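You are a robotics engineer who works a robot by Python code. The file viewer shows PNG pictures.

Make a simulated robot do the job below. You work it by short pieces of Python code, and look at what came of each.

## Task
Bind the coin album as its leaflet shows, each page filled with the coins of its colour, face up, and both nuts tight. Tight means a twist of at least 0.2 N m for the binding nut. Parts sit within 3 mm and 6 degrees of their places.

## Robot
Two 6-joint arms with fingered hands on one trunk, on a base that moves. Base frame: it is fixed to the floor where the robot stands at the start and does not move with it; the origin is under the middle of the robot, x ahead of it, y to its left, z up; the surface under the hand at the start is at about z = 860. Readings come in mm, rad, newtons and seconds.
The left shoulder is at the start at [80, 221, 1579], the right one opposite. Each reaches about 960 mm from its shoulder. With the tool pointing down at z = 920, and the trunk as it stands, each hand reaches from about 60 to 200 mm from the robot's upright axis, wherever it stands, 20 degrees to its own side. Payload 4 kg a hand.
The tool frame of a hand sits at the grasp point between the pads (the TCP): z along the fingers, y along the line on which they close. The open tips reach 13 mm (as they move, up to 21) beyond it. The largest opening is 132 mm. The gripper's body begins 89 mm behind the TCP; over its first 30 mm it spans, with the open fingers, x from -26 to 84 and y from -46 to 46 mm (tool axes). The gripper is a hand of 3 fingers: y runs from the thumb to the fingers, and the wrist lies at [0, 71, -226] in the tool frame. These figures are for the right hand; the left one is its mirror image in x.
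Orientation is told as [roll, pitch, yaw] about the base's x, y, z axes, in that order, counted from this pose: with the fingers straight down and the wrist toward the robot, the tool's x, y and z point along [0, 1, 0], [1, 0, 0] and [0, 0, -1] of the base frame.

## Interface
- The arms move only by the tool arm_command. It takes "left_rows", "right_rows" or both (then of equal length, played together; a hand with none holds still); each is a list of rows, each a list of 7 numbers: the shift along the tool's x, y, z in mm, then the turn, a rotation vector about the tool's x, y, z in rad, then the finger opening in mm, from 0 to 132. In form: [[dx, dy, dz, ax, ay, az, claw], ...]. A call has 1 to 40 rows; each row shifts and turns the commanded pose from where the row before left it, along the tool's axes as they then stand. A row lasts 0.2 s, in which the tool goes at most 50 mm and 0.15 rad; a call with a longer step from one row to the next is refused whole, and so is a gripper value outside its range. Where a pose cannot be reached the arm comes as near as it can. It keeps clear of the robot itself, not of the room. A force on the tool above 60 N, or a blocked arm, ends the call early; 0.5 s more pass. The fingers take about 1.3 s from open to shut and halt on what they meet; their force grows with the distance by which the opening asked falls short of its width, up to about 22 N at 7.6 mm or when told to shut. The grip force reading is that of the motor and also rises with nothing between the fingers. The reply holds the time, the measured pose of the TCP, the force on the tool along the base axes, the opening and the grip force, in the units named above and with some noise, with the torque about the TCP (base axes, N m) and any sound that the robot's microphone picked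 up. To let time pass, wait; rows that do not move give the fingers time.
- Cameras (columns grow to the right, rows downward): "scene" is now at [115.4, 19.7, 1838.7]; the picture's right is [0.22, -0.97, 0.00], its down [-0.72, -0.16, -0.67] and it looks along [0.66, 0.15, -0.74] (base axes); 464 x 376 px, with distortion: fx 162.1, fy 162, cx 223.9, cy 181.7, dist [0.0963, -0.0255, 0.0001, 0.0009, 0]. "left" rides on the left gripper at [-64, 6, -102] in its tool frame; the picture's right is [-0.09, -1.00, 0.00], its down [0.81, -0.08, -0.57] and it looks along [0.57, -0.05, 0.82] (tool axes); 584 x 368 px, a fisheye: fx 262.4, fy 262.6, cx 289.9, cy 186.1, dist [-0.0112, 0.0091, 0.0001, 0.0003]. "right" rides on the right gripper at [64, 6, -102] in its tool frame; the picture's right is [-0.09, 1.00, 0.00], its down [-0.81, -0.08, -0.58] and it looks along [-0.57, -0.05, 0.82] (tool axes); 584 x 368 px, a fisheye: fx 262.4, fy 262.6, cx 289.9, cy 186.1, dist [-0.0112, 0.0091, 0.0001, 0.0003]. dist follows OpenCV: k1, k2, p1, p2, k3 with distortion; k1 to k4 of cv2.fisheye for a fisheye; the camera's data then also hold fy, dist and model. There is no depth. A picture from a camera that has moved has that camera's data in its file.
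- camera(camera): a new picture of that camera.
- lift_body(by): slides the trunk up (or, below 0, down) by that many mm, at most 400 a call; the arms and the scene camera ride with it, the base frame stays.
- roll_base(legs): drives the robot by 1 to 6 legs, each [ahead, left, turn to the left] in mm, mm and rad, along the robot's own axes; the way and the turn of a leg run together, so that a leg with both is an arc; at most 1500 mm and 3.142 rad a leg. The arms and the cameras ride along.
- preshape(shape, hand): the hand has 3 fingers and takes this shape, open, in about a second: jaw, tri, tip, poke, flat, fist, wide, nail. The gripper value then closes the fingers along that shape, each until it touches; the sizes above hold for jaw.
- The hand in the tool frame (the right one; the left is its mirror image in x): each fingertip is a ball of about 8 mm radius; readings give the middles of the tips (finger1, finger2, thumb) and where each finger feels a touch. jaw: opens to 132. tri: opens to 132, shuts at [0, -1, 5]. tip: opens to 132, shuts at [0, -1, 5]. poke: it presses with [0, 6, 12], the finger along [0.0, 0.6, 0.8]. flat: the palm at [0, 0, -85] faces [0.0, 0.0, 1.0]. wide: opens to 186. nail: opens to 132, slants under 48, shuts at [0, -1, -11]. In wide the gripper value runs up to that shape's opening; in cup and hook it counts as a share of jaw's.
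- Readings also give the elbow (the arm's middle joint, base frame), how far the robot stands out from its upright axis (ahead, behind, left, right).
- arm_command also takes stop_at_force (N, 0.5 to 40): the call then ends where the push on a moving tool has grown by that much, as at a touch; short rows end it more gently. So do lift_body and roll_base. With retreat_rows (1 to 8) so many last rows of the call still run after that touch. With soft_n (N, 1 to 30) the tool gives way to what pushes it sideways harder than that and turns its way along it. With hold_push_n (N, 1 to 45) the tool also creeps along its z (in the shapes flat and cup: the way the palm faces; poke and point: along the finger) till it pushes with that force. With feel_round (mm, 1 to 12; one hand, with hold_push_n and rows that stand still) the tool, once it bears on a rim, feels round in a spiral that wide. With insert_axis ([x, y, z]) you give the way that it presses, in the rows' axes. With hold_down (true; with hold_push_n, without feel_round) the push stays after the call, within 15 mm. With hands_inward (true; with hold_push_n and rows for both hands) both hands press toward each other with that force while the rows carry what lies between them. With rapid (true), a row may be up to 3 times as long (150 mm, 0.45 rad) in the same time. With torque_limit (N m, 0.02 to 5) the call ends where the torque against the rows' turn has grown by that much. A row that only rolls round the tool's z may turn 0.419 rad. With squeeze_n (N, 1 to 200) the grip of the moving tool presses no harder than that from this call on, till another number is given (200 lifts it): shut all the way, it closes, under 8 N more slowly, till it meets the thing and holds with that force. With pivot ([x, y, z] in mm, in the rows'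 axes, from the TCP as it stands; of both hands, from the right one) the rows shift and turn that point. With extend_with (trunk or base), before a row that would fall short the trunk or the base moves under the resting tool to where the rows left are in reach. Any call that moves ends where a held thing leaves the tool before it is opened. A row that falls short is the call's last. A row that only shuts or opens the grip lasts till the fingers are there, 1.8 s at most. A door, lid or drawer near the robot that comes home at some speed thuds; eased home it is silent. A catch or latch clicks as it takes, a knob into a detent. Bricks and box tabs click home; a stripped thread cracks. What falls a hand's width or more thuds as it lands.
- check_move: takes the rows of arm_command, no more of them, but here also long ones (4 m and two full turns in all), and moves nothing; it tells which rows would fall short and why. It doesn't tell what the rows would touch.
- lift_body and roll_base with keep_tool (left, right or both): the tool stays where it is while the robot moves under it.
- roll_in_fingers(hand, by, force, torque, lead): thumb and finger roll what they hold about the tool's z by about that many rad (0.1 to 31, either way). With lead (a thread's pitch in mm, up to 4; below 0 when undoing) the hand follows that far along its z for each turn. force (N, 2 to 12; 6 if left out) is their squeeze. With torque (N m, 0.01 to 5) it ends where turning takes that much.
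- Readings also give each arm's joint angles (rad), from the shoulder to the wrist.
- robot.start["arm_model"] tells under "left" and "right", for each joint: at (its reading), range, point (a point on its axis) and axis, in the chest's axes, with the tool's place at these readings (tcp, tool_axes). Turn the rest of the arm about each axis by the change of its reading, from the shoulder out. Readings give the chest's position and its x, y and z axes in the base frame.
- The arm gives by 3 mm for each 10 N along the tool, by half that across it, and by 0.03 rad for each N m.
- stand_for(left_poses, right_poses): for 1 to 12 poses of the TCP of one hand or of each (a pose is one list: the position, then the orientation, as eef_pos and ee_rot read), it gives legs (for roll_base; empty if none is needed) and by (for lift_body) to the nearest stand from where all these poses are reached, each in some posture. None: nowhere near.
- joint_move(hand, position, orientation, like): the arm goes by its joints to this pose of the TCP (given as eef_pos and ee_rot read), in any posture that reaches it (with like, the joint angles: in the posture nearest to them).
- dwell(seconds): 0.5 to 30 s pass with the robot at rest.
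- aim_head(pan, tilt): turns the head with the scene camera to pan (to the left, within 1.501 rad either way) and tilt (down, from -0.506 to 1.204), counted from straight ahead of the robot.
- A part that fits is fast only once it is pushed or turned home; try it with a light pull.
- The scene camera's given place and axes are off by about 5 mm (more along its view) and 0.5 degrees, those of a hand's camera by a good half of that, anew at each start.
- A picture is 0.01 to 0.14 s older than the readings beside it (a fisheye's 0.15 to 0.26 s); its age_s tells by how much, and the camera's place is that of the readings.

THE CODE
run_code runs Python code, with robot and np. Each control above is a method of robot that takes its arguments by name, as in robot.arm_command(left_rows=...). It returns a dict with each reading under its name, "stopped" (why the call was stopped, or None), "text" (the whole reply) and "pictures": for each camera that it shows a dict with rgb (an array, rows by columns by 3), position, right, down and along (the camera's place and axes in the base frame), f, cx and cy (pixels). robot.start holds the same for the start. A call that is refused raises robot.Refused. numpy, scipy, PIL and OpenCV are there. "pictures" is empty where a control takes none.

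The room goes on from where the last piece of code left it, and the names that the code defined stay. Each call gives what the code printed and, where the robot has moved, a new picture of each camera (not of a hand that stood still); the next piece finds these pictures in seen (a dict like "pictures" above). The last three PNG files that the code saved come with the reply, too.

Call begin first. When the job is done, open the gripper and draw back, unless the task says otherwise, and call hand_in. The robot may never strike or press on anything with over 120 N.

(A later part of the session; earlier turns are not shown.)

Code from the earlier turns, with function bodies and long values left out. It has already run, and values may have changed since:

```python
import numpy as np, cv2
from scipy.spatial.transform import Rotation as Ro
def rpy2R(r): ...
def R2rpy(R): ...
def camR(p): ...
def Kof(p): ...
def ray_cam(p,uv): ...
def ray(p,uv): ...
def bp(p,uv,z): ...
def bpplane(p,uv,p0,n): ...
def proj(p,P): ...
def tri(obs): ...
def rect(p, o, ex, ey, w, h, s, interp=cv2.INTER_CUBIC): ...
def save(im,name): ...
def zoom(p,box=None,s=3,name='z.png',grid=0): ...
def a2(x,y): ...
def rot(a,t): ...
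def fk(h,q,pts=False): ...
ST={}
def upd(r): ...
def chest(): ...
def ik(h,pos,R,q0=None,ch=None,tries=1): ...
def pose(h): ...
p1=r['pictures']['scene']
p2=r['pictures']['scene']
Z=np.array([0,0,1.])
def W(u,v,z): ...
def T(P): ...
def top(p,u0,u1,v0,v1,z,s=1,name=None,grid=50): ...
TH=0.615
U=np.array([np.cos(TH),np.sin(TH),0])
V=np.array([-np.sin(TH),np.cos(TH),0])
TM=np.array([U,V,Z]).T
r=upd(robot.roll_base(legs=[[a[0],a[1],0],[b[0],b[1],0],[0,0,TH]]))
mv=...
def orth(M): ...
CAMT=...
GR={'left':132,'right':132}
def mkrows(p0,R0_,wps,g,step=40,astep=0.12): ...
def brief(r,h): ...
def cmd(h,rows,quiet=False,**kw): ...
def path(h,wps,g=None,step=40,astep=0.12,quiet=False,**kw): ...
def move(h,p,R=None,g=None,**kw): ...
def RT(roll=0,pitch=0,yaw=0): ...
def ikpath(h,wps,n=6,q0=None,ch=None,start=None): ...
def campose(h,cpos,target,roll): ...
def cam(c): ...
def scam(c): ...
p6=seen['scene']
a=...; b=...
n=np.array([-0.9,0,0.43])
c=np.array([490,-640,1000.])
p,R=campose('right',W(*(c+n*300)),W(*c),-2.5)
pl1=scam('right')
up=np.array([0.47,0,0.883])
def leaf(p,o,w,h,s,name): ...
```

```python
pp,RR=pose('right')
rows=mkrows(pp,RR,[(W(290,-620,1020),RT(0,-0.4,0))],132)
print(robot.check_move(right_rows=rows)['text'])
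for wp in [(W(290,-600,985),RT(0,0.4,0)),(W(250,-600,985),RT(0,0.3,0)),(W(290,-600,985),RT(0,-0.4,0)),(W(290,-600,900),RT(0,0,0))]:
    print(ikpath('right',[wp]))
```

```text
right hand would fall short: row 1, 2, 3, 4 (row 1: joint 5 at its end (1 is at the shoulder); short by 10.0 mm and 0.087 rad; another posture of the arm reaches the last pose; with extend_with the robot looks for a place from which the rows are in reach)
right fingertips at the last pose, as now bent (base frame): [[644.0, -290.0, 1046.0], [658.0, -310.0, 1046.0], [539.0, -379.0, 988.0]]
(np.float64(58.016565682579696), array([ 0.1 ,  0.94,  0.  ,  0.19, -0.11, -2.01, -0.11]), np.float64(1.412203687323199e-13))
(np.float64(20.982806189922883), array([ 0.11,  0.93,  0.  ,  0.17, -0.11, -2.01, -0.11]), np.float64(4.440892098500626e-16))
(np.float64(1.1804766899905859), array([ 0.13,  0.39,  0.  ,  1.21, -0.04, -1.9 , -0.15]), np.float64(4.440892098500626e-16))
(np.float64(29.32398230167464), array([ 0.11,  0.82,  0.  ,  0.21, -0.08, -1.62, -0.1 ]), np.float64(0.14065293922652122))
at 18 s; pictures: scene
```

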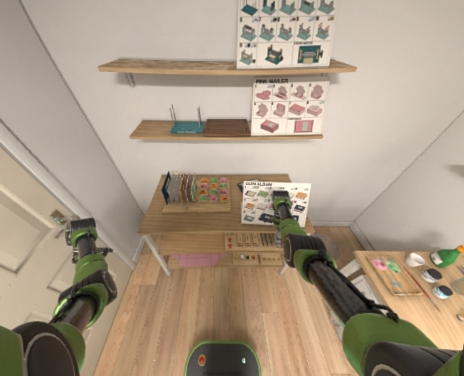

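```python
mv2=r'''
def fkw(h,q,ch=None):
    cp,cR=ch if ch is not None else chest()
    p,R,P=fk(h,q,True); return cp+cR@p,cR@R,cp+P@cR.T
def handpts(h,g=None):
    if g is None: g=GR[h]
    sx=1 if h=='right' else -1
    o=g/2+8
    L=[[12,o,5,9],[-12,o,5,9],[0,-o,5,9],[12,max(o,40),-40,14],[-12,max(o,40),-40,14],[0,-max(o,40),-40,14],[0,25,-100,32],[0,-25,-100,32],[64*sx,6,-108,26],[0,0,-140,48],[0,35,-183,48],[0,71,-226,55]]
    return np.array(L,float)
BOX={'table':([360,-900,0],[945,260,860]),'wall':([950,-2000,0],[1200,2000,2500]),'shelf':([705,-920,1325],[960,260,1365]),'shelf2':([705,-1000,1600],[960,260,1750]),
     'shelfstuff':([720,-900,1365],[960,30,1650]),'lwall':([-2000,620,0],[1000,900,2500]),'rack':([590,-80,860],[800,170,1030]),'coins':([600,-345,860],[860,-90,945])}
for i in range(8):
    z0=860+i*35; u0=420+i*18
    BOX['leaf%d'%i]=([u0,-875,z0],[u0+22,-420,z0+35])
BOX['leaffoot']=([420,-875,860],[620,-420,866])
def clear(h,q,ch=None,g=None,skip=()):
    p,R,P=fkw(h,q,ch); H=handpts(h,g)
    S=[np.r_[p+R@a[:3],a[3]] for a in H]
    for t in np.linspace(0,1,6): S.append(np.r_[P[2]*(1-t)+P[4]*t,55-10*t]); S.append(np.r_[P[1]*(1-t)+P[2]*t,65])
    S=np.array(S); C=T(S[:,:3]); best=(1e9,None,None)
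    for k,(a,b) in BOX.items():
        if k in skip: continue
        d=np.linalg.norm(np.maximum(0,np.maximum(np.array(a)-C,C-np.array(b))),axis=1)-S[:,3]
        if d.min()<best[0]: best=(round(float(d.min()),1),k,int(d.argmin()))
    return best
def jplan(h,qs,n=12,g=None,skip=()):
    q=np.array(ST[h+'_joint angles'],float); wps=[]; best=(1e9,)
    for q1 in qs:
        for i in range(1,n+1):
            qq=q+(np.array(q1)-q)*i/n; p,R,_=fkw(h,qq); wps.append((p,R)); best=min(best,clear(h,qq,g=g,skip=skip))
        q=np.array(q1)
    return wps,best
'''
open('/workdir/mv2.py','w').write(mv2); exec(mv2)
q0=np.array(ST['right_joint angles'])
p,R=campose('right',W(*(c+n*300)),W(*c),-2.5)
e,q1,m=ik('right',p,R); print(e,q1)
wps,b=jplan('right',[q1]); print(b)
for a,_ in wps: print(T(a))
if b[0]>25:
    path('right',wps); pl1=scam('right'); leaf(pl1,np.array([425,-410,860])+up*340,480,360,3,'a.png');
```

```text
3.5189659945217505e-13 [ 0.26  0.29  0.    1.53 -0.19 -1.46 -1.36]
(65.8, 'leaf2', 1)
[ 297.63 -601.37  986.62]
[ 309.05 -602.9   987.13]
[ 318.88 -604.71  989.73]
[ 326.97 -606.82  994.2 ]
[ 333.22 -609.23 1000.31]
[ 337.58 -611.97 1007.83]
[ 340.06 -615.05 1016.55]
[ 340.69 -618.5  1026.26]
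[ 339.53 -622.34 1036.81]
[ 336.68 -626.61 1048.06]
[ 332.25 -631.33 1059.92]
[ 326.37 -636.53 1072.34]
t=21.3 right T=[ 324.1 -637.  1074. ] rpyT=[-0.471, -0.53, 1.351] F=[0.7 0.3 0.4] w=131.8 gf=0.0 stop=None
at 22 s; pictures: scene, right, a.png
```

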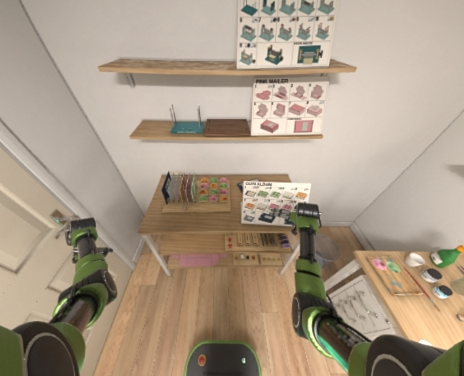

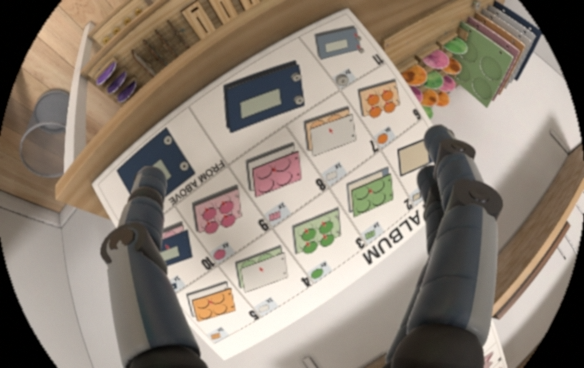

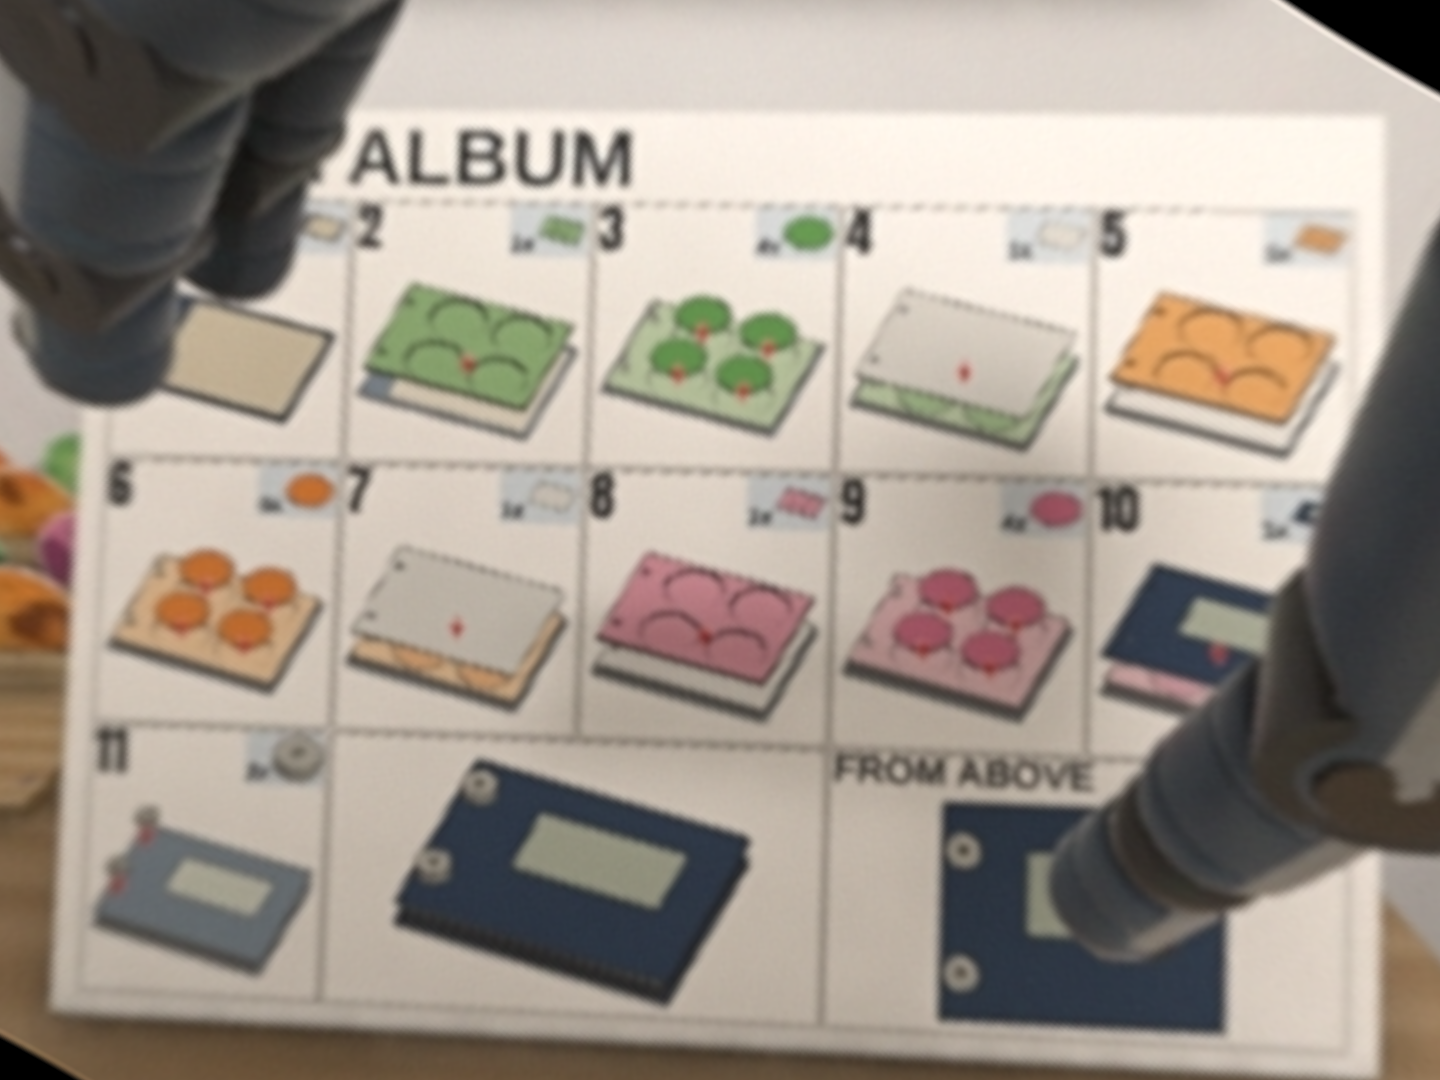

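```python
PL=[]
for cc in ([525,-530,1050],[470,-520,950],[500,-770,1010]):
    cc=np.array(cc,float)
    p,R=campose('right',W(*(cc+n*205)),W(*cc),-3.0)
    e,q1,m=ik('right',p,R); wps,b=jplan('right',[q1],n=6); print(e,q1,b)
    if b[0]>20 and e<1:
        path('right',wps); PL.append(scam('right'))
o=np.array([425,-410,860])
leaf(PL[0],o+up*320,260,190,5,'a.png');leaf(PL[1],o+up*190,260,190,5,'b.png');leaf(PL[2],o+up*290+[0,-220,0],260,290,4,'c.png');
```

```text
3.1347627055782813e-13 [-0.09  0.6   0.    1.06 -0.69 -1.29 -1.23] (45.7, 'leaf4', 2)
t=23.6 right T=[ 448.3 -527.9 1079.2] rpyT=[-0.516, -0.079, 1.592] F=[ 0.6 -0.2 -0.9] w=131.8 gf=0.1 stop=None
6.427252920305893e-13 [-0.12  0.45  0.    1.01 -0.74 -1.16 -1.07] (45.2, 'leaf3', 2)
t=25.9 right T=[ 389.7 -519.1  980.3] rpyT=[-0.516, -0.079, 1.592] F=[-0.6 -0.  -0.3] w=131.8 gf=0.1 stop=None
4.427632262862722e-13 [ 0.32  0.63  0.    0.88 -0.55 -0.93 -1.51] (37.9, 'leaf2', 2)
t=29.3 right T=[ 419.6 -770.4 1039.4] rpyT=[-0.511, -0.086, 1.586] F=[0.1 0.  1. ] w=131.8 gf=0.1 stop=None
at 30 s; pictures: scene, right, a.png, b.png, c.png
```

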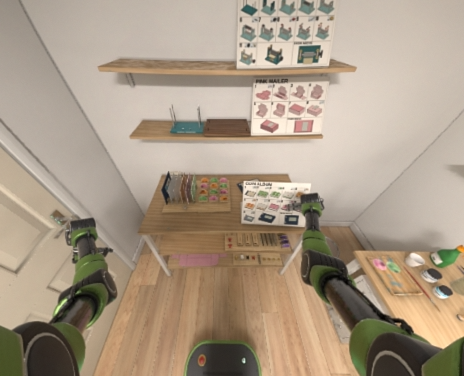

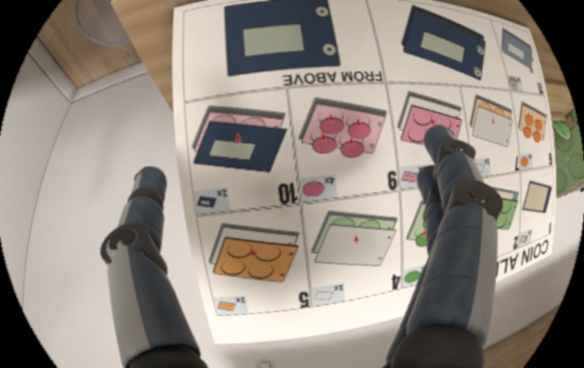

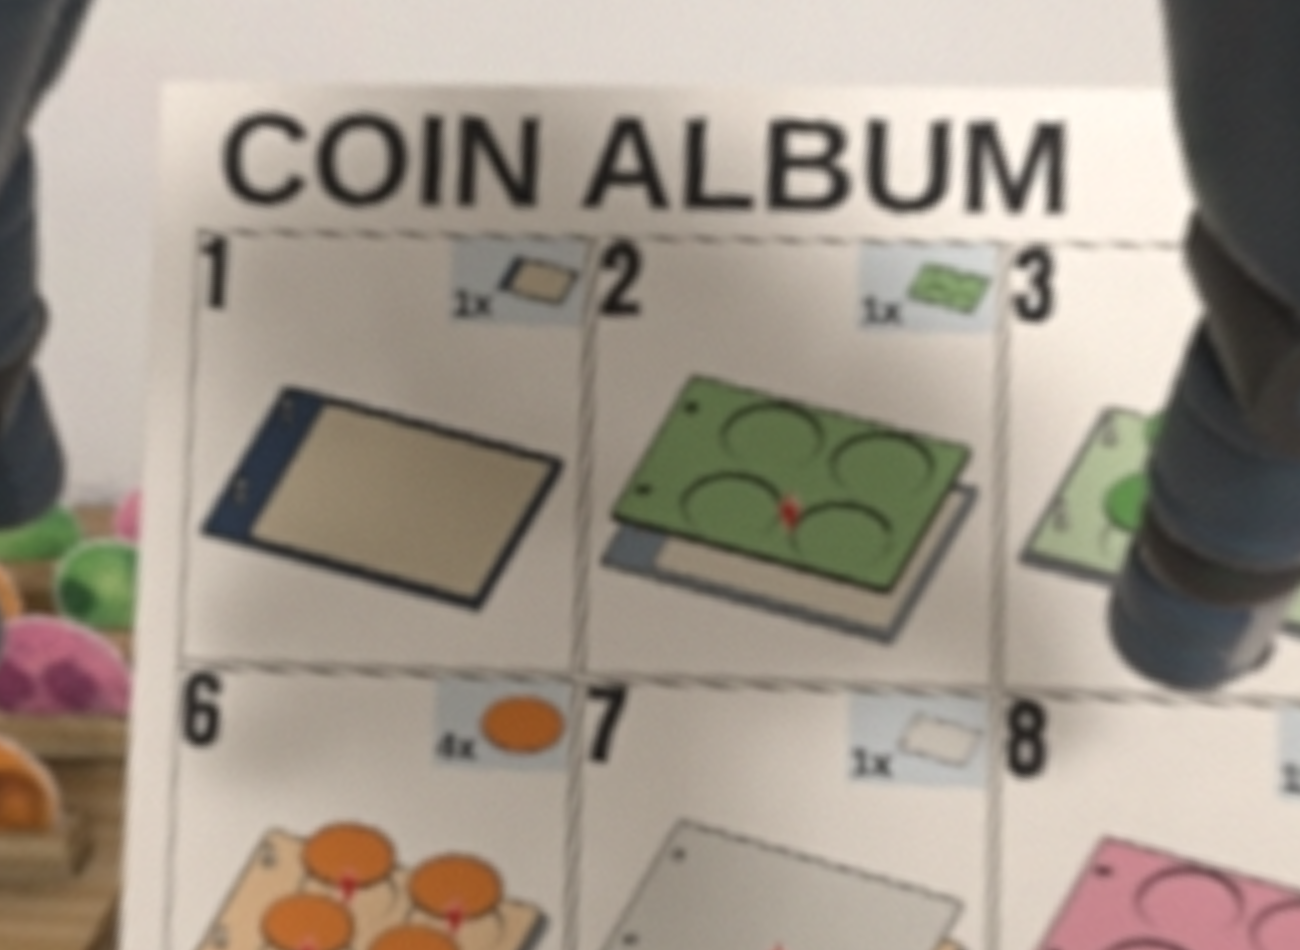

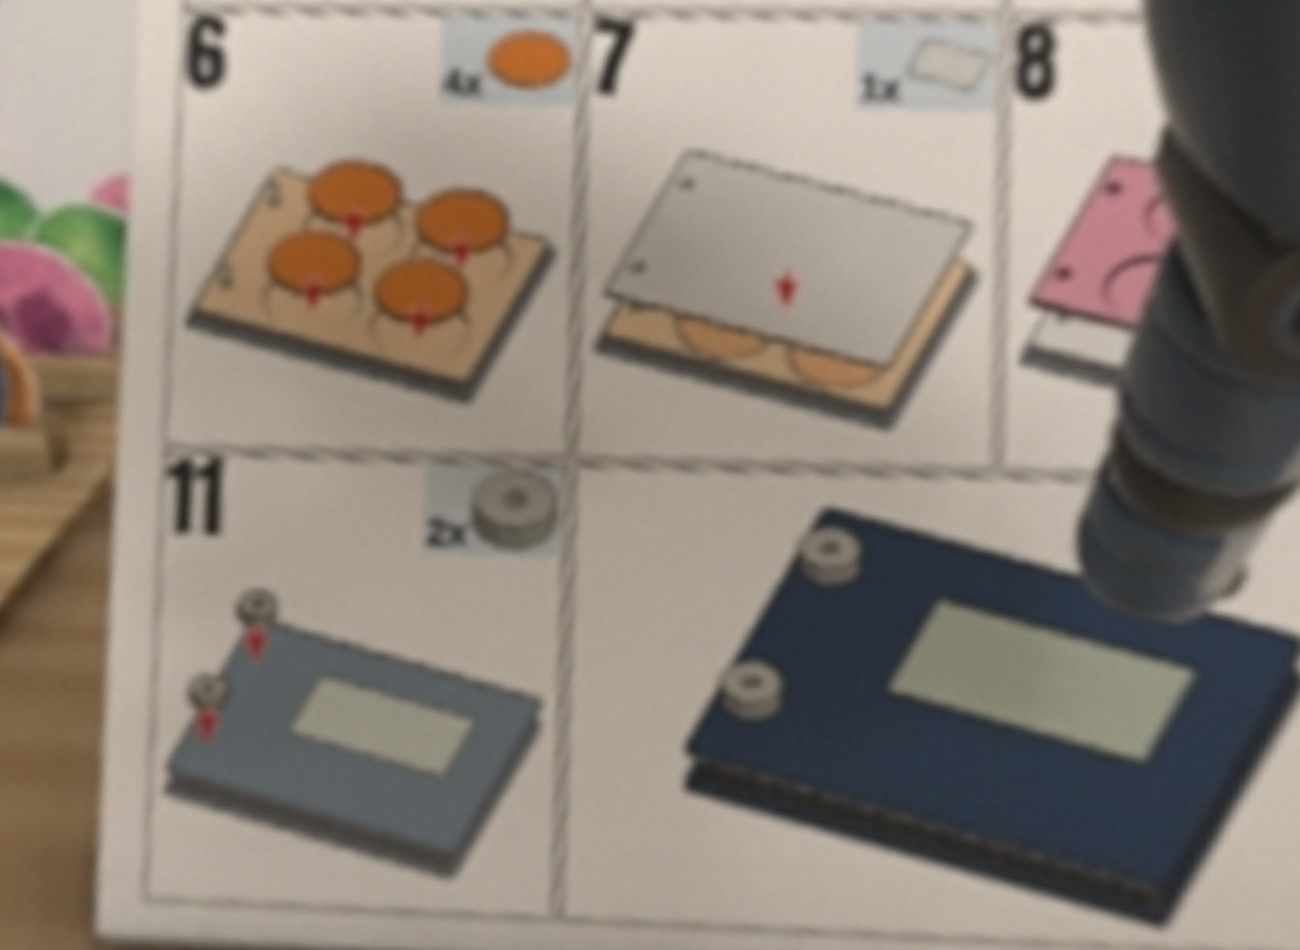

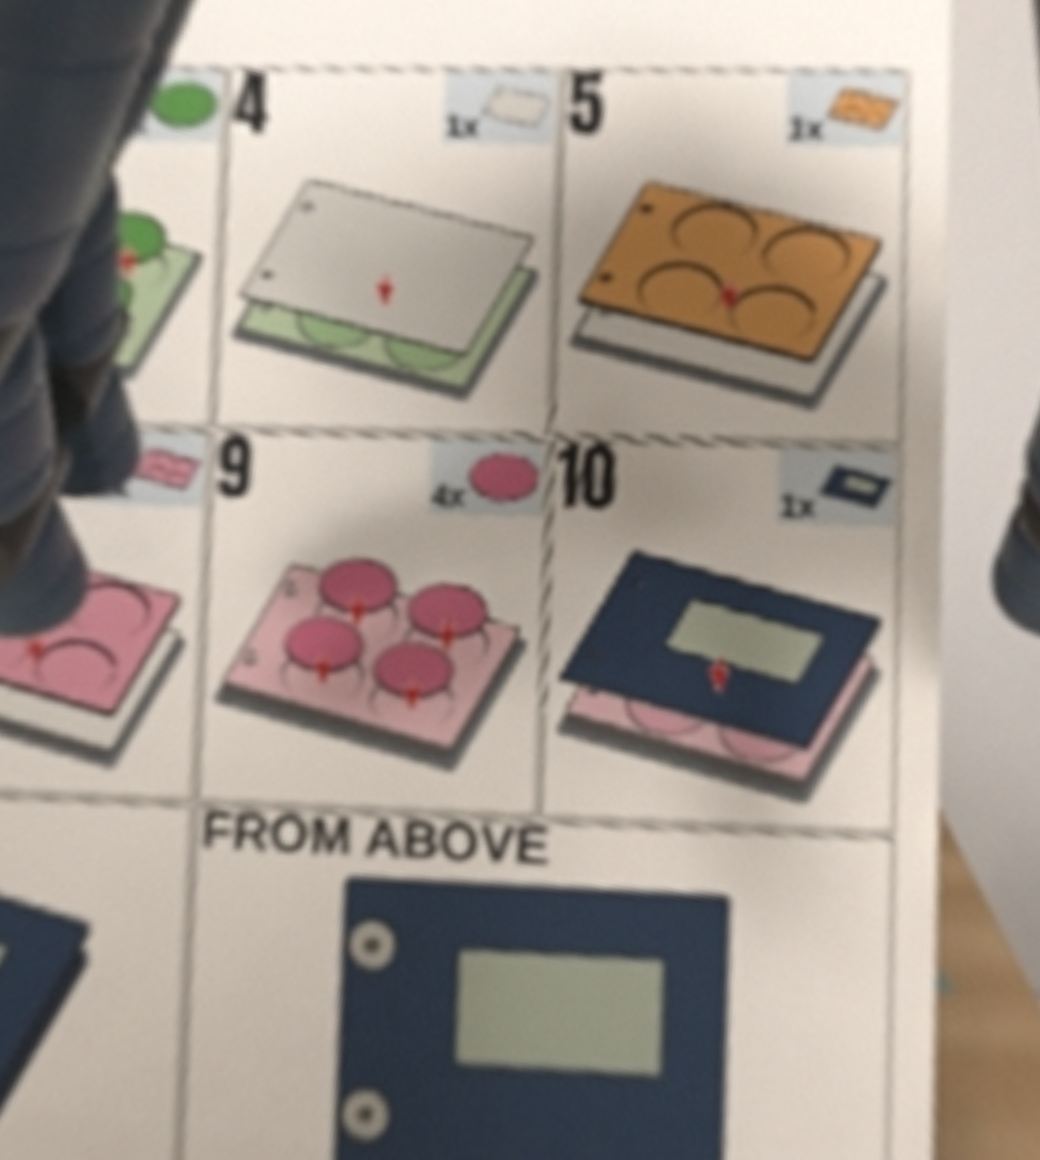

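```python
p7=seen['scene']
zoom(p7,(120,160,340,376),5,'a.png',grid=20)
zoom(p1,(170,200,340,300),6,'b.png',grid=20);
```

```text
at 30 s; pictures: a.png, b.png
```

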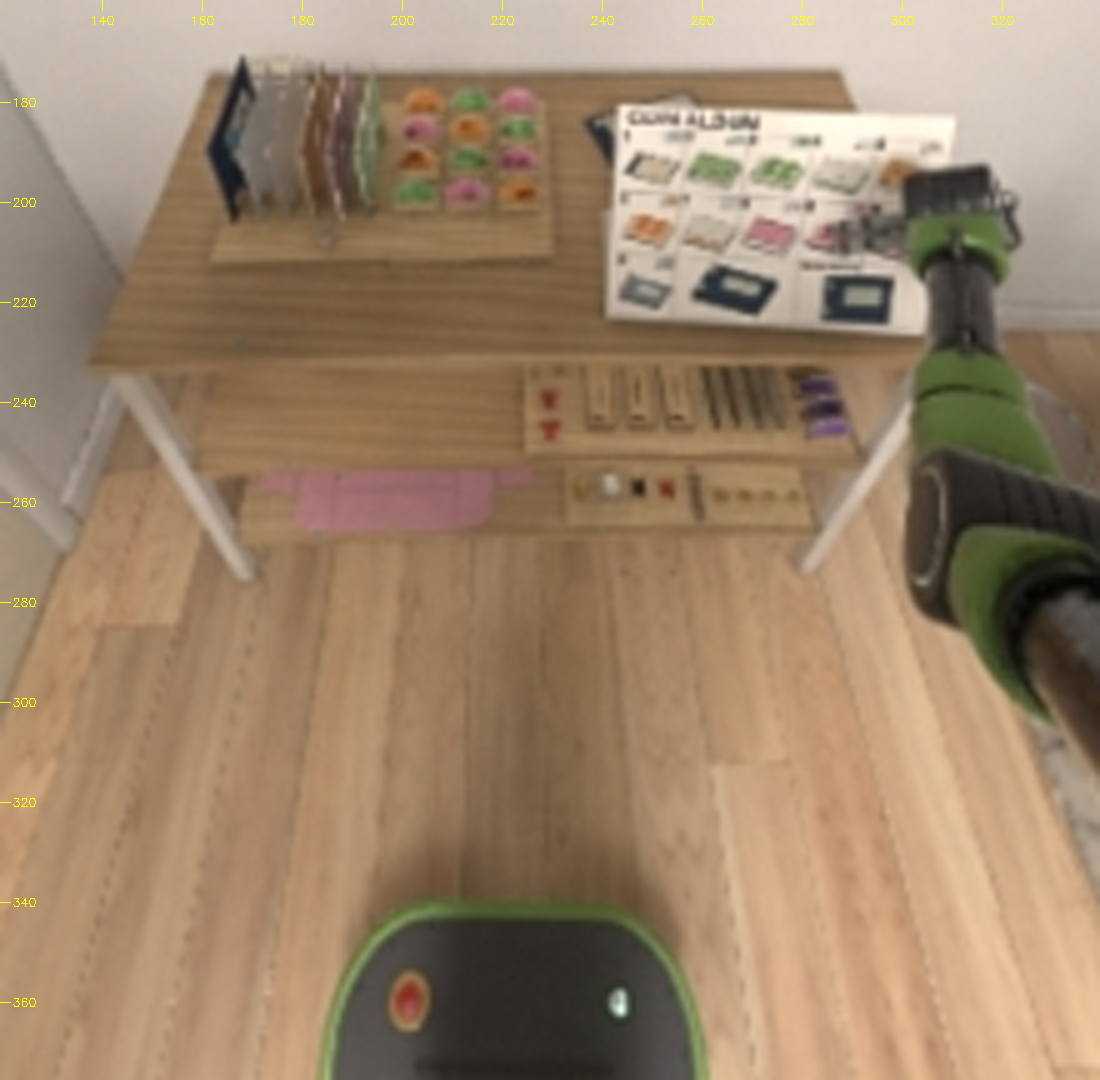

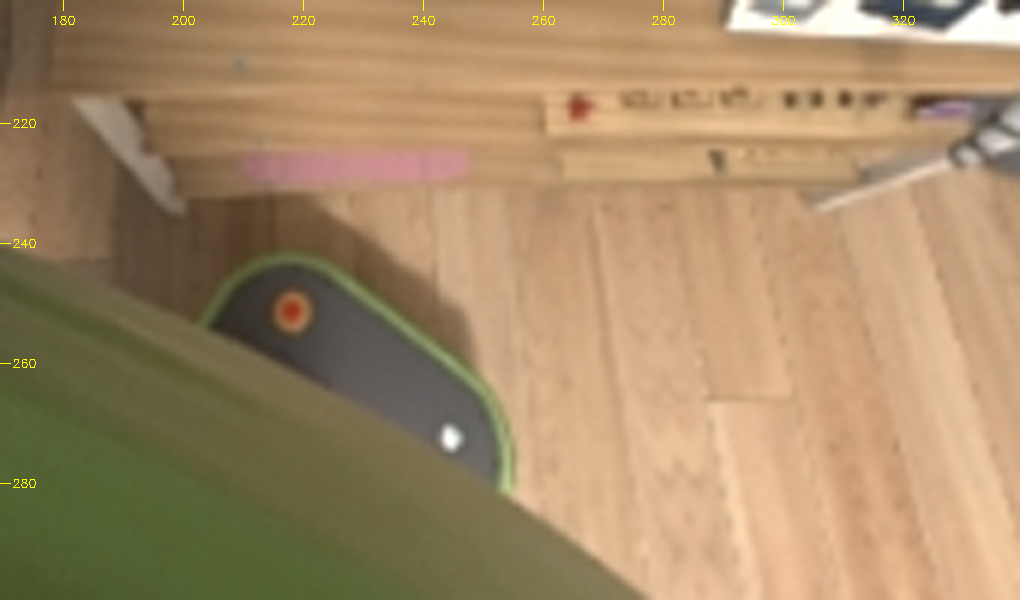

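```python
for n_,(a,b) in dict(sh1=((224.5,250),(260.5,222)),sh2=((232.5,264.5),(263,229.5)),sh2L=((167.5,268),(198,233)),legL=((169,275.5),(199,235)),legR=((280,274.5),(305,234.5)),tFL=((137.5,232),(178,215))).items():
    X,e=tri([(p7,np.array(a)),(p1,np.array(b))]); print(n_,T(X),e)
rb=np.r_[ST['robot x, y, heading'][:2],0]; print(T(rb))
for z in (200,250,300,350): print(z,T(bp(p7,[[222,340],[184,376],[261,376]],z)-rb))
```

```text
sh1 [ 394.3  -313.37  514.92] [array([-0.1,  0.1]), array([ 0.1, -0.1])]
sh2 [ 386.88 -388.47  241.3 ] [array([ 0., -0.]), array([-0.,  0.])]
sh2L [373.3  217.45 211.08] [array([-0.9,  0.7]), array([ 0.7, -0.6])]
legL [382.05 242.23   8.79] [array([-0.1,  0.1]), array([ 0.1, -0.1])]
legR [ 382.89 -872.73    5.8 ] [array([-0.1,  0.1]), array([ 0.1, -0.1])]
tFL [357.64 244.68 879.68] [array([-0.1,  0. ]), array([ 0.1, -0.1])]
[-327.41 -301.79    0.  ]
200 [[ 244.22   11.1   200.  ]
 [  91.64  250.21  200.  ]
 [  87.72 -233.81  200.  ]]
250 [[ 240.47   10.71  250.  ]
 [  92.53  242.56  250.  ]
 [  88.74 -226.76  250.  ]]
300 [[ 236.73   10.33  300.  ]
 [  93.43  234.9   300.  ]
 [  89.75 -219.7   300.  ]]
350 [[ 232.99    9.95  350.  ]
 [  94.32  227.25  350.  ]
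 [  90.76 -212.64  350.  ]]
at 30 s; pictures: none, as the robot has not moved
```

```python
def rel(x,y,z):
    bx,by,th=ST['robot x, y, heading']; return np.array([bx+x*np.cos(th)-y*np.sin(th),by+x*np.sin(th)+y*np.cos(th),z])
for h,pp,RR in [('right',rel(480,-80,1130),RT(0,0,1.57)),('right',rel(480,-80,1130),RT(0,-0.4,1.57)),('left',rel(400,400,1130),RT(0,0,-1.57)),('left',rel(330,380,1050),RT(0,0,-1.2)),('left',rel(300,380,1100),RT(0,-0.8,0))]:
    e,q,m=ik(h,pp,RR); print(h,round(e,2),q,round(m,2),T(fkw(h,q)[2][[2,4]]),jplan(h,[q])[1])
```

```text
right 50.73 [-0.48  0.14  0.    1.9  -0.76 -2.01 -1.54] 0.0 [[-169.05 -484.46 1212.6 ]
 [ 118.29 -339.76 1334.5 ]] (55.4, 'leaf3', 2)
right 32.61 [-0.27  0.1   0.    1.99 -0.31 -2.01 -1.47] 0.0 [[-176.89 -505.42 1209.24]
 [ 127.77 -423.24 1346.31]] (56.4, 'leaf3', 2)
left 0.0 [ 0.33 -0.02  0.    2.16 -0.68 -1.82 -2.17] 0.19 [[-216.    -73.78 1203.13]
 [  76.7    23.47 1355.64]] (193.4, 'table', 0)
left 0.0 [ 0.33 -0.22  0.    2.11 -0.73 -1.84 -1.74] 0.16 [[-287.28  -97.51 1204.48]
 [  32.07    8.99 1275.63]] (193.5, 'table', 0)
left 0.0 [ 0.98 -0.49  0.    2.4   0.09 -1.85 -0.94] 0.16 [[-325.89 -201.04 1229.84]
 [-136.2    75.21 1307.92]] (204.7, 'table', 1)
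at 30 s; pictures: none, as the robot has not moved
```

```python
e,qr0,m=ik('right',W(250,-700,1040),RT(-0.3,-0.1,1.6)); print(e,qr0)
e,qr,m=ik('right',rel(380,-60,1000),RT(0,0,1.9)); print(e,qr,m)
e,ql,m=ik('left',rel(330,380,1050),RT(0,0,-1.3)); print(e,ql,m)
wr,b=jplan('right',[qr0,qr],n=8); print(b)
wl,b2=jplan('left',[ql]); print(b2)
for a,_ in wl[::3]: print(T(a))
if b[0]>20 and b2[0]>20:
    path('right',wr); path('left',wl)
print(ST['stands out'])
```

```text
2.905356355083997e-13 [ 0.28  0.19  0.    1.62 -0.5  -1.38 -1.78]
1.368691136350306e-13 [-0.69 -0.06  0.    1.81 -0.7  -1.93 -1.41] 0.07354642584938986
3.559584034268459e-13 [ 0.33 -0.24  0.    2.13 -0.72 -1.78 -1.82] 0.2275529826365723
(66.5, 'leaf3', 2)
(192.4, 'table', 0)
[120.38 265.15 981.55]
[114.33 204.6  977.87]
[ 87.22 147.09 990.76]
[  42.86   99.11 1020.55]
t=35.2 right T=[  55.6 -364.3  998.4] rpyT=[-0.007, 0.004, 1.897] F=[ 0.3 -0.3  0.1] w=131.8 gf=0.0 stop=None
t=38.8 left T=[   2.1   73.5 1048.1] rpyT=[0.0, 0.0, -1.302] F=[-0.7 -0.3  0.4] w=131.8 gf=0.1 stop=None
[426.0, 290.0, 464.0, 321.0]
at 39 s; pictures: scene, right, left
```

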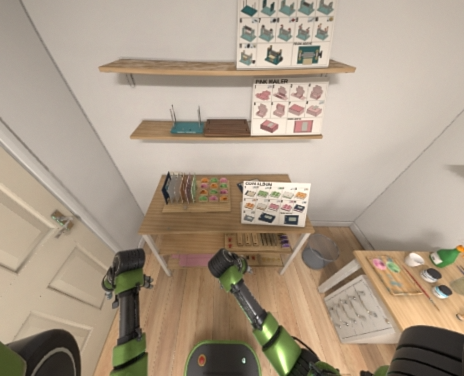

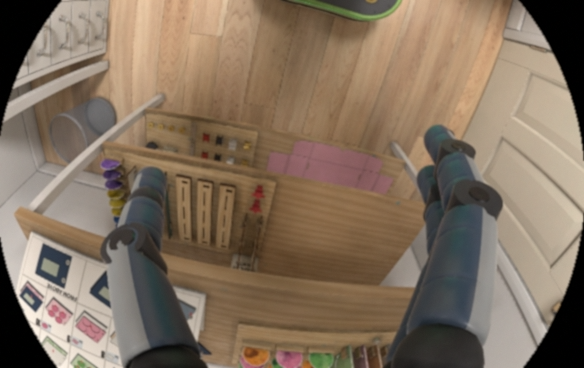

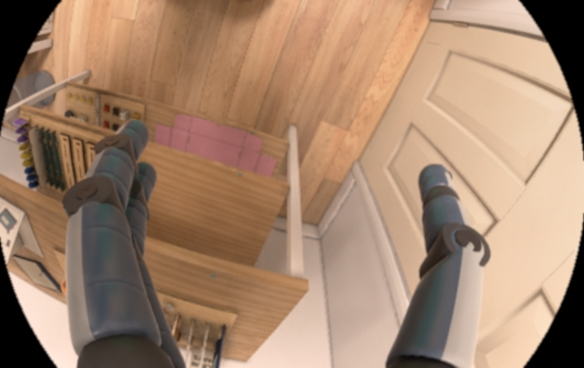

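```python
def baseT():
    bx,by,th=ST['robot x, y, heading']; P=T([bx,by,0]); return P[0],P[1],th-TH
def drive(u,v,th=0.0,**kw):
    u0,v0,t0=baseT(); d=np.array([u-u0,v-v0]); c_,s_=np.cos(t0),np.sin(t0)
    legs=[[float(c_*d[0]+s_*d[1]),float(-s_*d[0]+c_*d[1]),0]]
    if abs(th-t0)>0.03: legs.append([0,0,float(th-t0)])
    r=upd(robot.roll_base(legs=legs,**kw)); print('base',np.round(baseT(),2),r['stopped'],r['stands out']); return r
drive(-100,-170); drive(70,-170)
upd(robot.aim_head(pan=-0.1,tilt=0.9));
```

```text
base [-103.24 -172.67   -0.01] None [429.0, 290.0, 466.0, 319.0]
base [  72.35 -163.62   -0.01] None [426.0, 290.0, 465.0, 321.0]
at 45 s; pictures: scene, right, left
```

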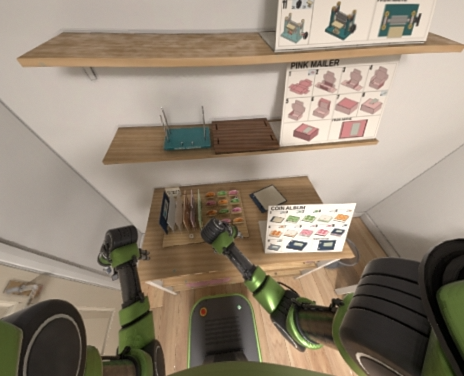

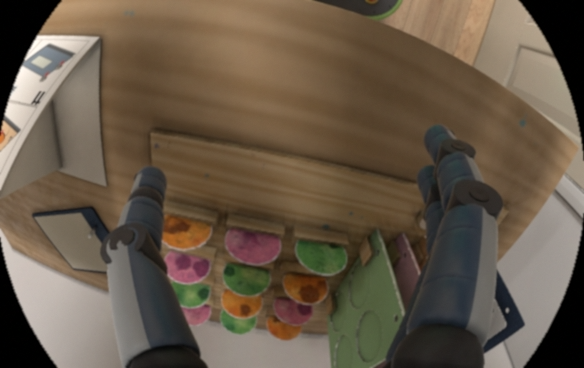

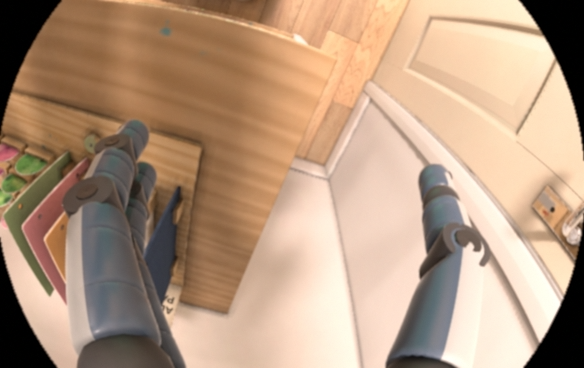

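```python
mv3=r'''
def view(p,target,fov=60,w=1200,h=900,name=None,upv=None):
    o=np.array(p['position']); al=W(*target)-o; al/=np.linalg.norm(al)
    ref=(-Z if abs(al[2])<0.85 else -U) if upv is None else -W(*upv)
    dn=ref-al*(ref@al); dn/=np.linalg.norm(dn); rt=np.cross(dn,al)
    f=w/2/np.tan(np.radians(fov/2))
    im=rect(p,o+al*f-rt*w/2-dn*h/2,rt,dn,w,h,1)
    q=dict(rgb=im,position=o,right=rt,down=dn,along=al,f=f,fy=f,cx=w/2,cy=h/2,dist=np.zeros(5),model='radial')
    if name: save(im,name)
    return q
def bodyclear(h,q,ch=None):
    p,R,P=fk(h,q,True)
    return P[2]
def look(h,cpos,target,rolls=None,minc=20,go=True,verbose=False):
    q0=np.array(ST[h+'_joint angles']); cands=[]
    for roll in (np.arange(-3.14,3.14,0.3) if rolls is None else rolls):
        p,R=campose(h,W(*cpos),W(*target),roll)
        e,q,m=ik(h,p,R)
        if e<0.5 and m>0.06:
            c=clear(h,q)
            if c[0]>minc: cands.append((np.abs(q-q0).sum(),roll,q,c))
    cands.sort(key=lambda a:a[0])
    for d,roll,q,c in cands[:6]:
        wps,b=jplan(h,[q],n=8)
        if verbose: print(round(d,2),round(roll,2),q,c,b)
        if b[0]>minc:
            if not go: return q
            path(h,wps); return scam(h)
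    print('no pose',len(cands)); return None
'''
open('/workdir/mv3.py','w').write(mv3); exec(mv3)
c1=look('right',(480,-220,1060),(700,-220,890),verbose=True)
view(c1,(700,-220,890),80,name='a.png');
```

```text
1.14 -3.14 [-0.61  0.11  0.    1.52 -0.77 -1.75 -1.05] (30.5, 'coins', 2) (30.5, 'coins', 2)
t=47.0 right T=[ 570.6 -221.7  982.4] rpyT=[-0.298, 0.033, 1.656] F=[-0.4  0.1 -0.6] w=131.8 gf=0.1 stop=None
at 47 s; pictures: scene, right, a.png
```

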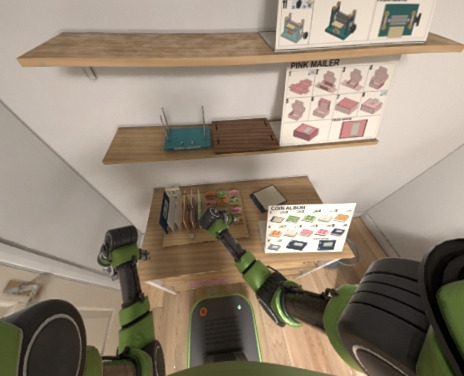

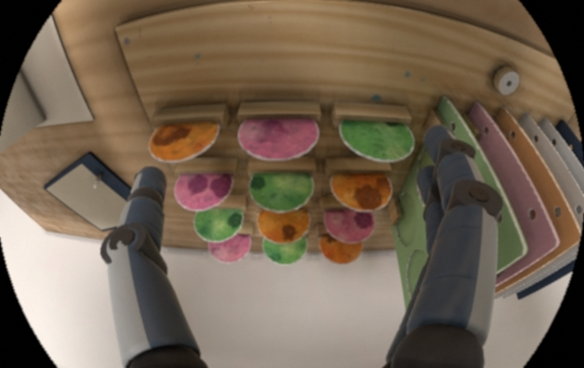

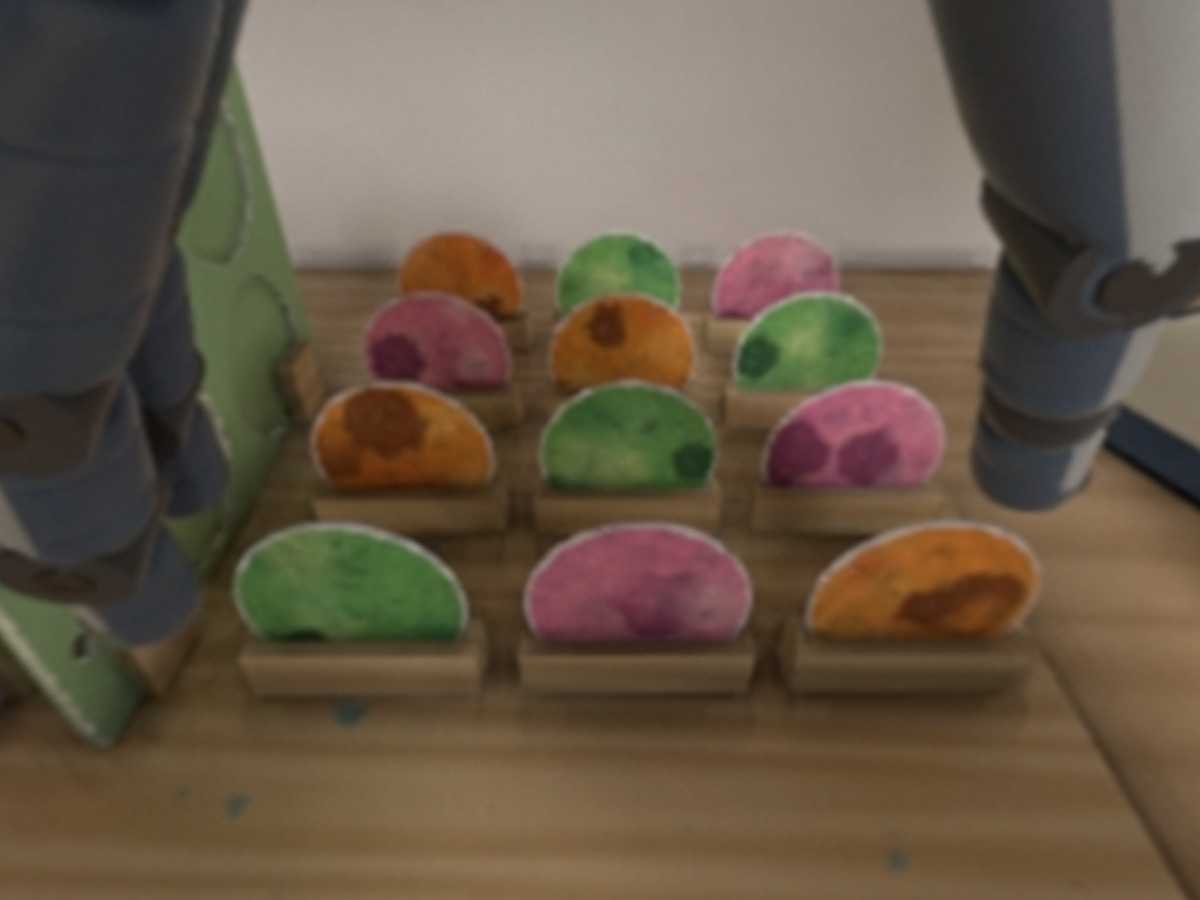

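```python
r=upd(robot.lift_body(by=-80,keep_tool='both')); print(r['stopped'],r['chest position']); brief(r,'right')
move('right',W(570,-260,1030))
c2=look('right',(690,-260,1130),(740,-260,880),verbose=True)
if c2: view(c2,(720,-240,890),80,name='a.png');
```

```text
None [155.7, -92.3, 1499.9]
t=49.4 right T=[ 569.9 -220.7  981.7] rpyT=[-0.298, 0.033, 1.654] F=[ 0.7 -0.6 -0.2] w=131.8 gf=0.0 stop=None
t=50.3 right T=[ 569.8 -259.8 1030.3] rpyT=[-0.297, 0.031, 1.657] F=[-0.  -0.6  0.4] w=131.8 gf=0.1 stop=None
3.01 2.56 [-0.41  0.83  0.    0.65 -0.86 -1.67 -1.98] (42.1, 'coins', 1) (21.5, 'coins', 1)
t=52.8 right T=[ 709.2 -265.3 1011.2] rpyT=[0.453, 0.071, 2.228] F=[0.6 0.  0.7] w=131.8 gf=0.1 stop=None
at 53 s; pictures: scene, right, a.png
```

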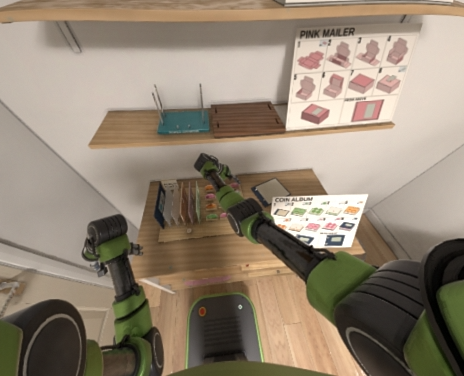

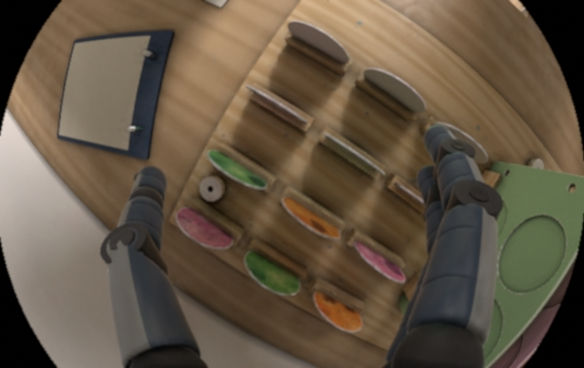

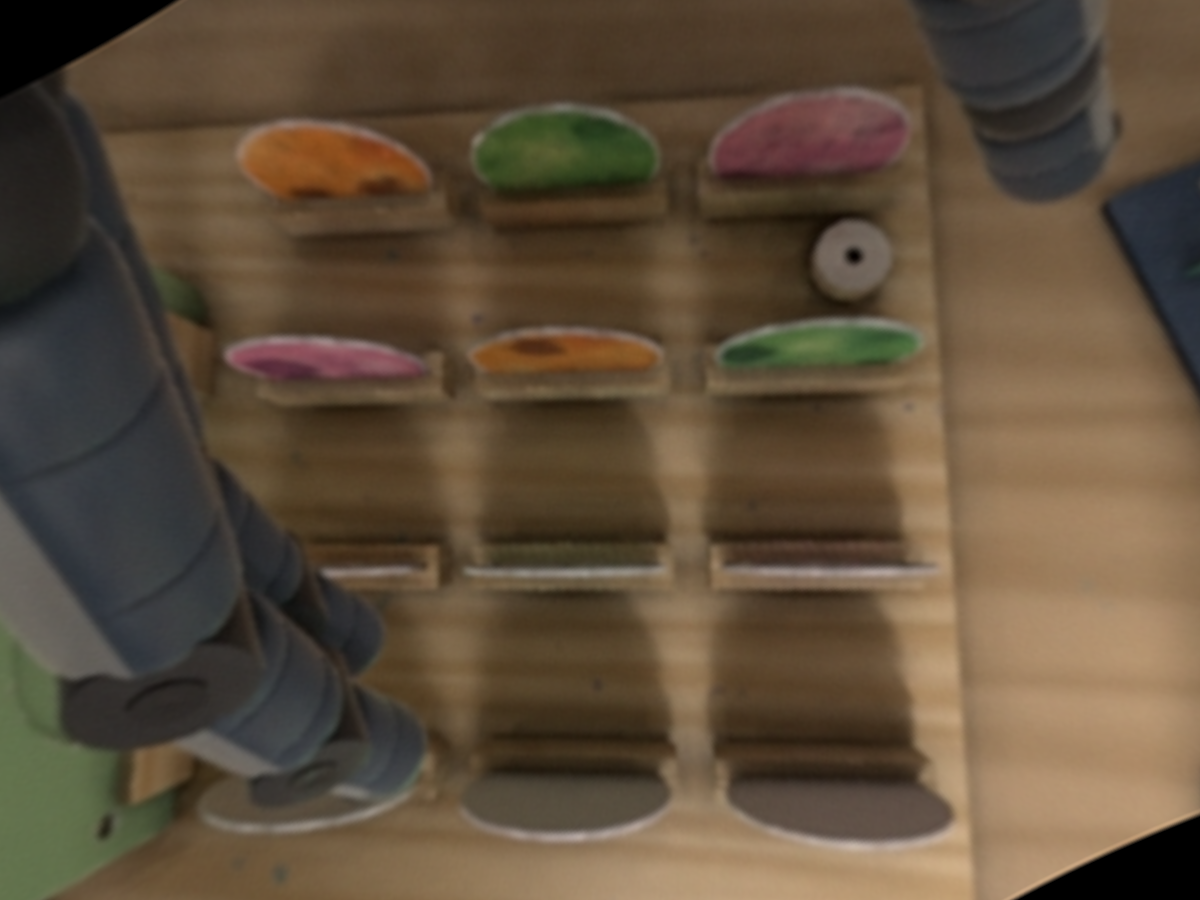

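```python
c3=look('right',(720,-400,1090),(770,-510,860),verbose=True)
if c3:
    view(c3,(770,-520,860),70,name='a.png');
    top(c3,640,920,-680,-380,863,4,'b.png',grid=20);
```

```text
1.48 1.06 [-0.25  0.77  0.    0.41 -1.41 -1.34 -2.08] (36.0, 'coins', 4) (4.0, 'coins', 1)
1.97 0.76 [-0.26  0.54  0.    0.81 -1.39 -1.16 -2.44] (51.6, 'coins', 4) (6.4, 'coins', 1)
2.83 0.46 [-0.25  0.39  0.    1.06 -1.3  -0.95 -2.76] (58.1, 'coins', 6) (2.3, 'coins', 1)
no pose 3
at 53 s; pictures: none, as the robot has not moved
```

```python
mv4=r'''
def cplan(h,wps,g=None,skip=(),start=None,q0=None,ch=None):
    p,R=pose(h) if start is None else start
    q=np.array(ST[h+'_joint angles'] if q0 is None else q0); best=(1e9,); worst=0; mm=9; jump=0
    for p1,R1 in wps:
        rv=Ro.from_matrix(R.T@R1).as_rotvec()
        n=max(1,int(np.ceil(max(np.linalg.norm(p1-p)/30,np.linalg.norm(rv)/0.15))))
        for i in range(1,n+1):
            e,qn,m=ik(h,p+(p1-p)*i/n,R@Ro.from_rotvec(rv*i/n).as_matrix(),q,ch); worst=max(worst,e);mm=min(mm,m)
            jump=max(jump,np.abs(qn-q).max()); q=qn
            best=min(best,clear(h,q,ch=ch,g=g,skip=skip))
        p,R=p1,R1
    return dict(err=round(worst,1),margin=round(mm,2),clear=best,q=q,jump=round(jump,2))
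def plan(h,p,R,q=None,minc=20,g=None,skip=(),verbose=False):
    p0,R0_=pose(h); opts=[[(p,R)]]
    if q is None: q=ik(h,p,R)[1]
    jw,_=jplan(h,[q],n=8); 
    zmin=min(p0[2],p[2])
    opts.append([(p0+(p-p0)*(i+1)/8,jw[i][1]) for i in range(8)]); opts.append(jw)
    for dz in (30,60):
        opts.append([(p0+(p-p0)*(i+1)/8+Z*dz*np.sin(np.pi*(i+1)/8),jw[i][1]) for i in range(8)])
    for o in opts:
        o[-1]=(p,R)
        c=cplan(h,o,g=g,skip=skip)
        if verbose: print(c)
        if c['err']<0.5 and c['margin']>0.02 and c['clear'][0]>minc and c['jump']<0.8: return o
    return None
def goto(h,p,R,minc=20,g=None,skip=(),verbose=False,**kw):
    o=plan(h,p,R,minc=minc,g=g,skip=skip,verbose=verbose)
    if o is None: raise RuntimeError('no path')
    r=path(h,o,g=g,**kw)
    if np.linalg.norm(pose(h)[0]-p)>8: raise RuntimeError('fell short: '+r['text'])
    return r
def look(h,cpos,target,rolls=None,minc=20,verbose=False):
    q0=np.array(ST[h+'_joint angles']); cands=[]
    for roll in (np.arange(-3.14,3.14,0.3) if rolls is None else rolls):
        p,R=campose(h,W(*cpos),W(*target),roll)
        e,q,m=ik(h,p,R)
        if e<0.5 and m>0.06:
            c=clear(h,q)
            if c[0]>minc: cands.append((np.abs(q-q0).sum(),roll,q,c,p,R))
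    cands.sort(key=lambda a:a[0])
    for d,roll,q,c,p,R in cands[:5]:
        o=plan(h,p,R,q,minc)
        if verbose: print(round(d,2),round(roll,2),q,c,o is not None)
        if o is not None:
            path(h,o); return scam(h)
    print('no pose',len(cands)); return None
def cam(c):
    p=robot.camera(camera=c)['pictures'][c]
    if c!='scene': p['tcp']=pose(c); p['hand']=c; p['t']=ST['t']
    return p
'''
open('/workdir/mv4.py','w').write(mv4); exec(mv4)
c3=look('right',(720,-400,1090),(770,-510,860),verbose=True)
if c3:
    view(c3,(770,-520,860),70,name='a.png');
    top(c3,640,920,-680,-380,863,4,'b.png',grid=20);
```

```text
1.48 1.06 [-0.25  0.77  0.    0.41 -1.41 -1.34 -2.08] (36.0, 'coins', 4) True
t=55.6 right T=[ 738.6 -455.2  985.3] rpyT=[0.887, 0.347, 2.625] F=[-0.6 -0.2 -0.4] w=131.8 gf=0.1 stop=None
at 56 s; pictures: scene, right, a.png, b.png
```

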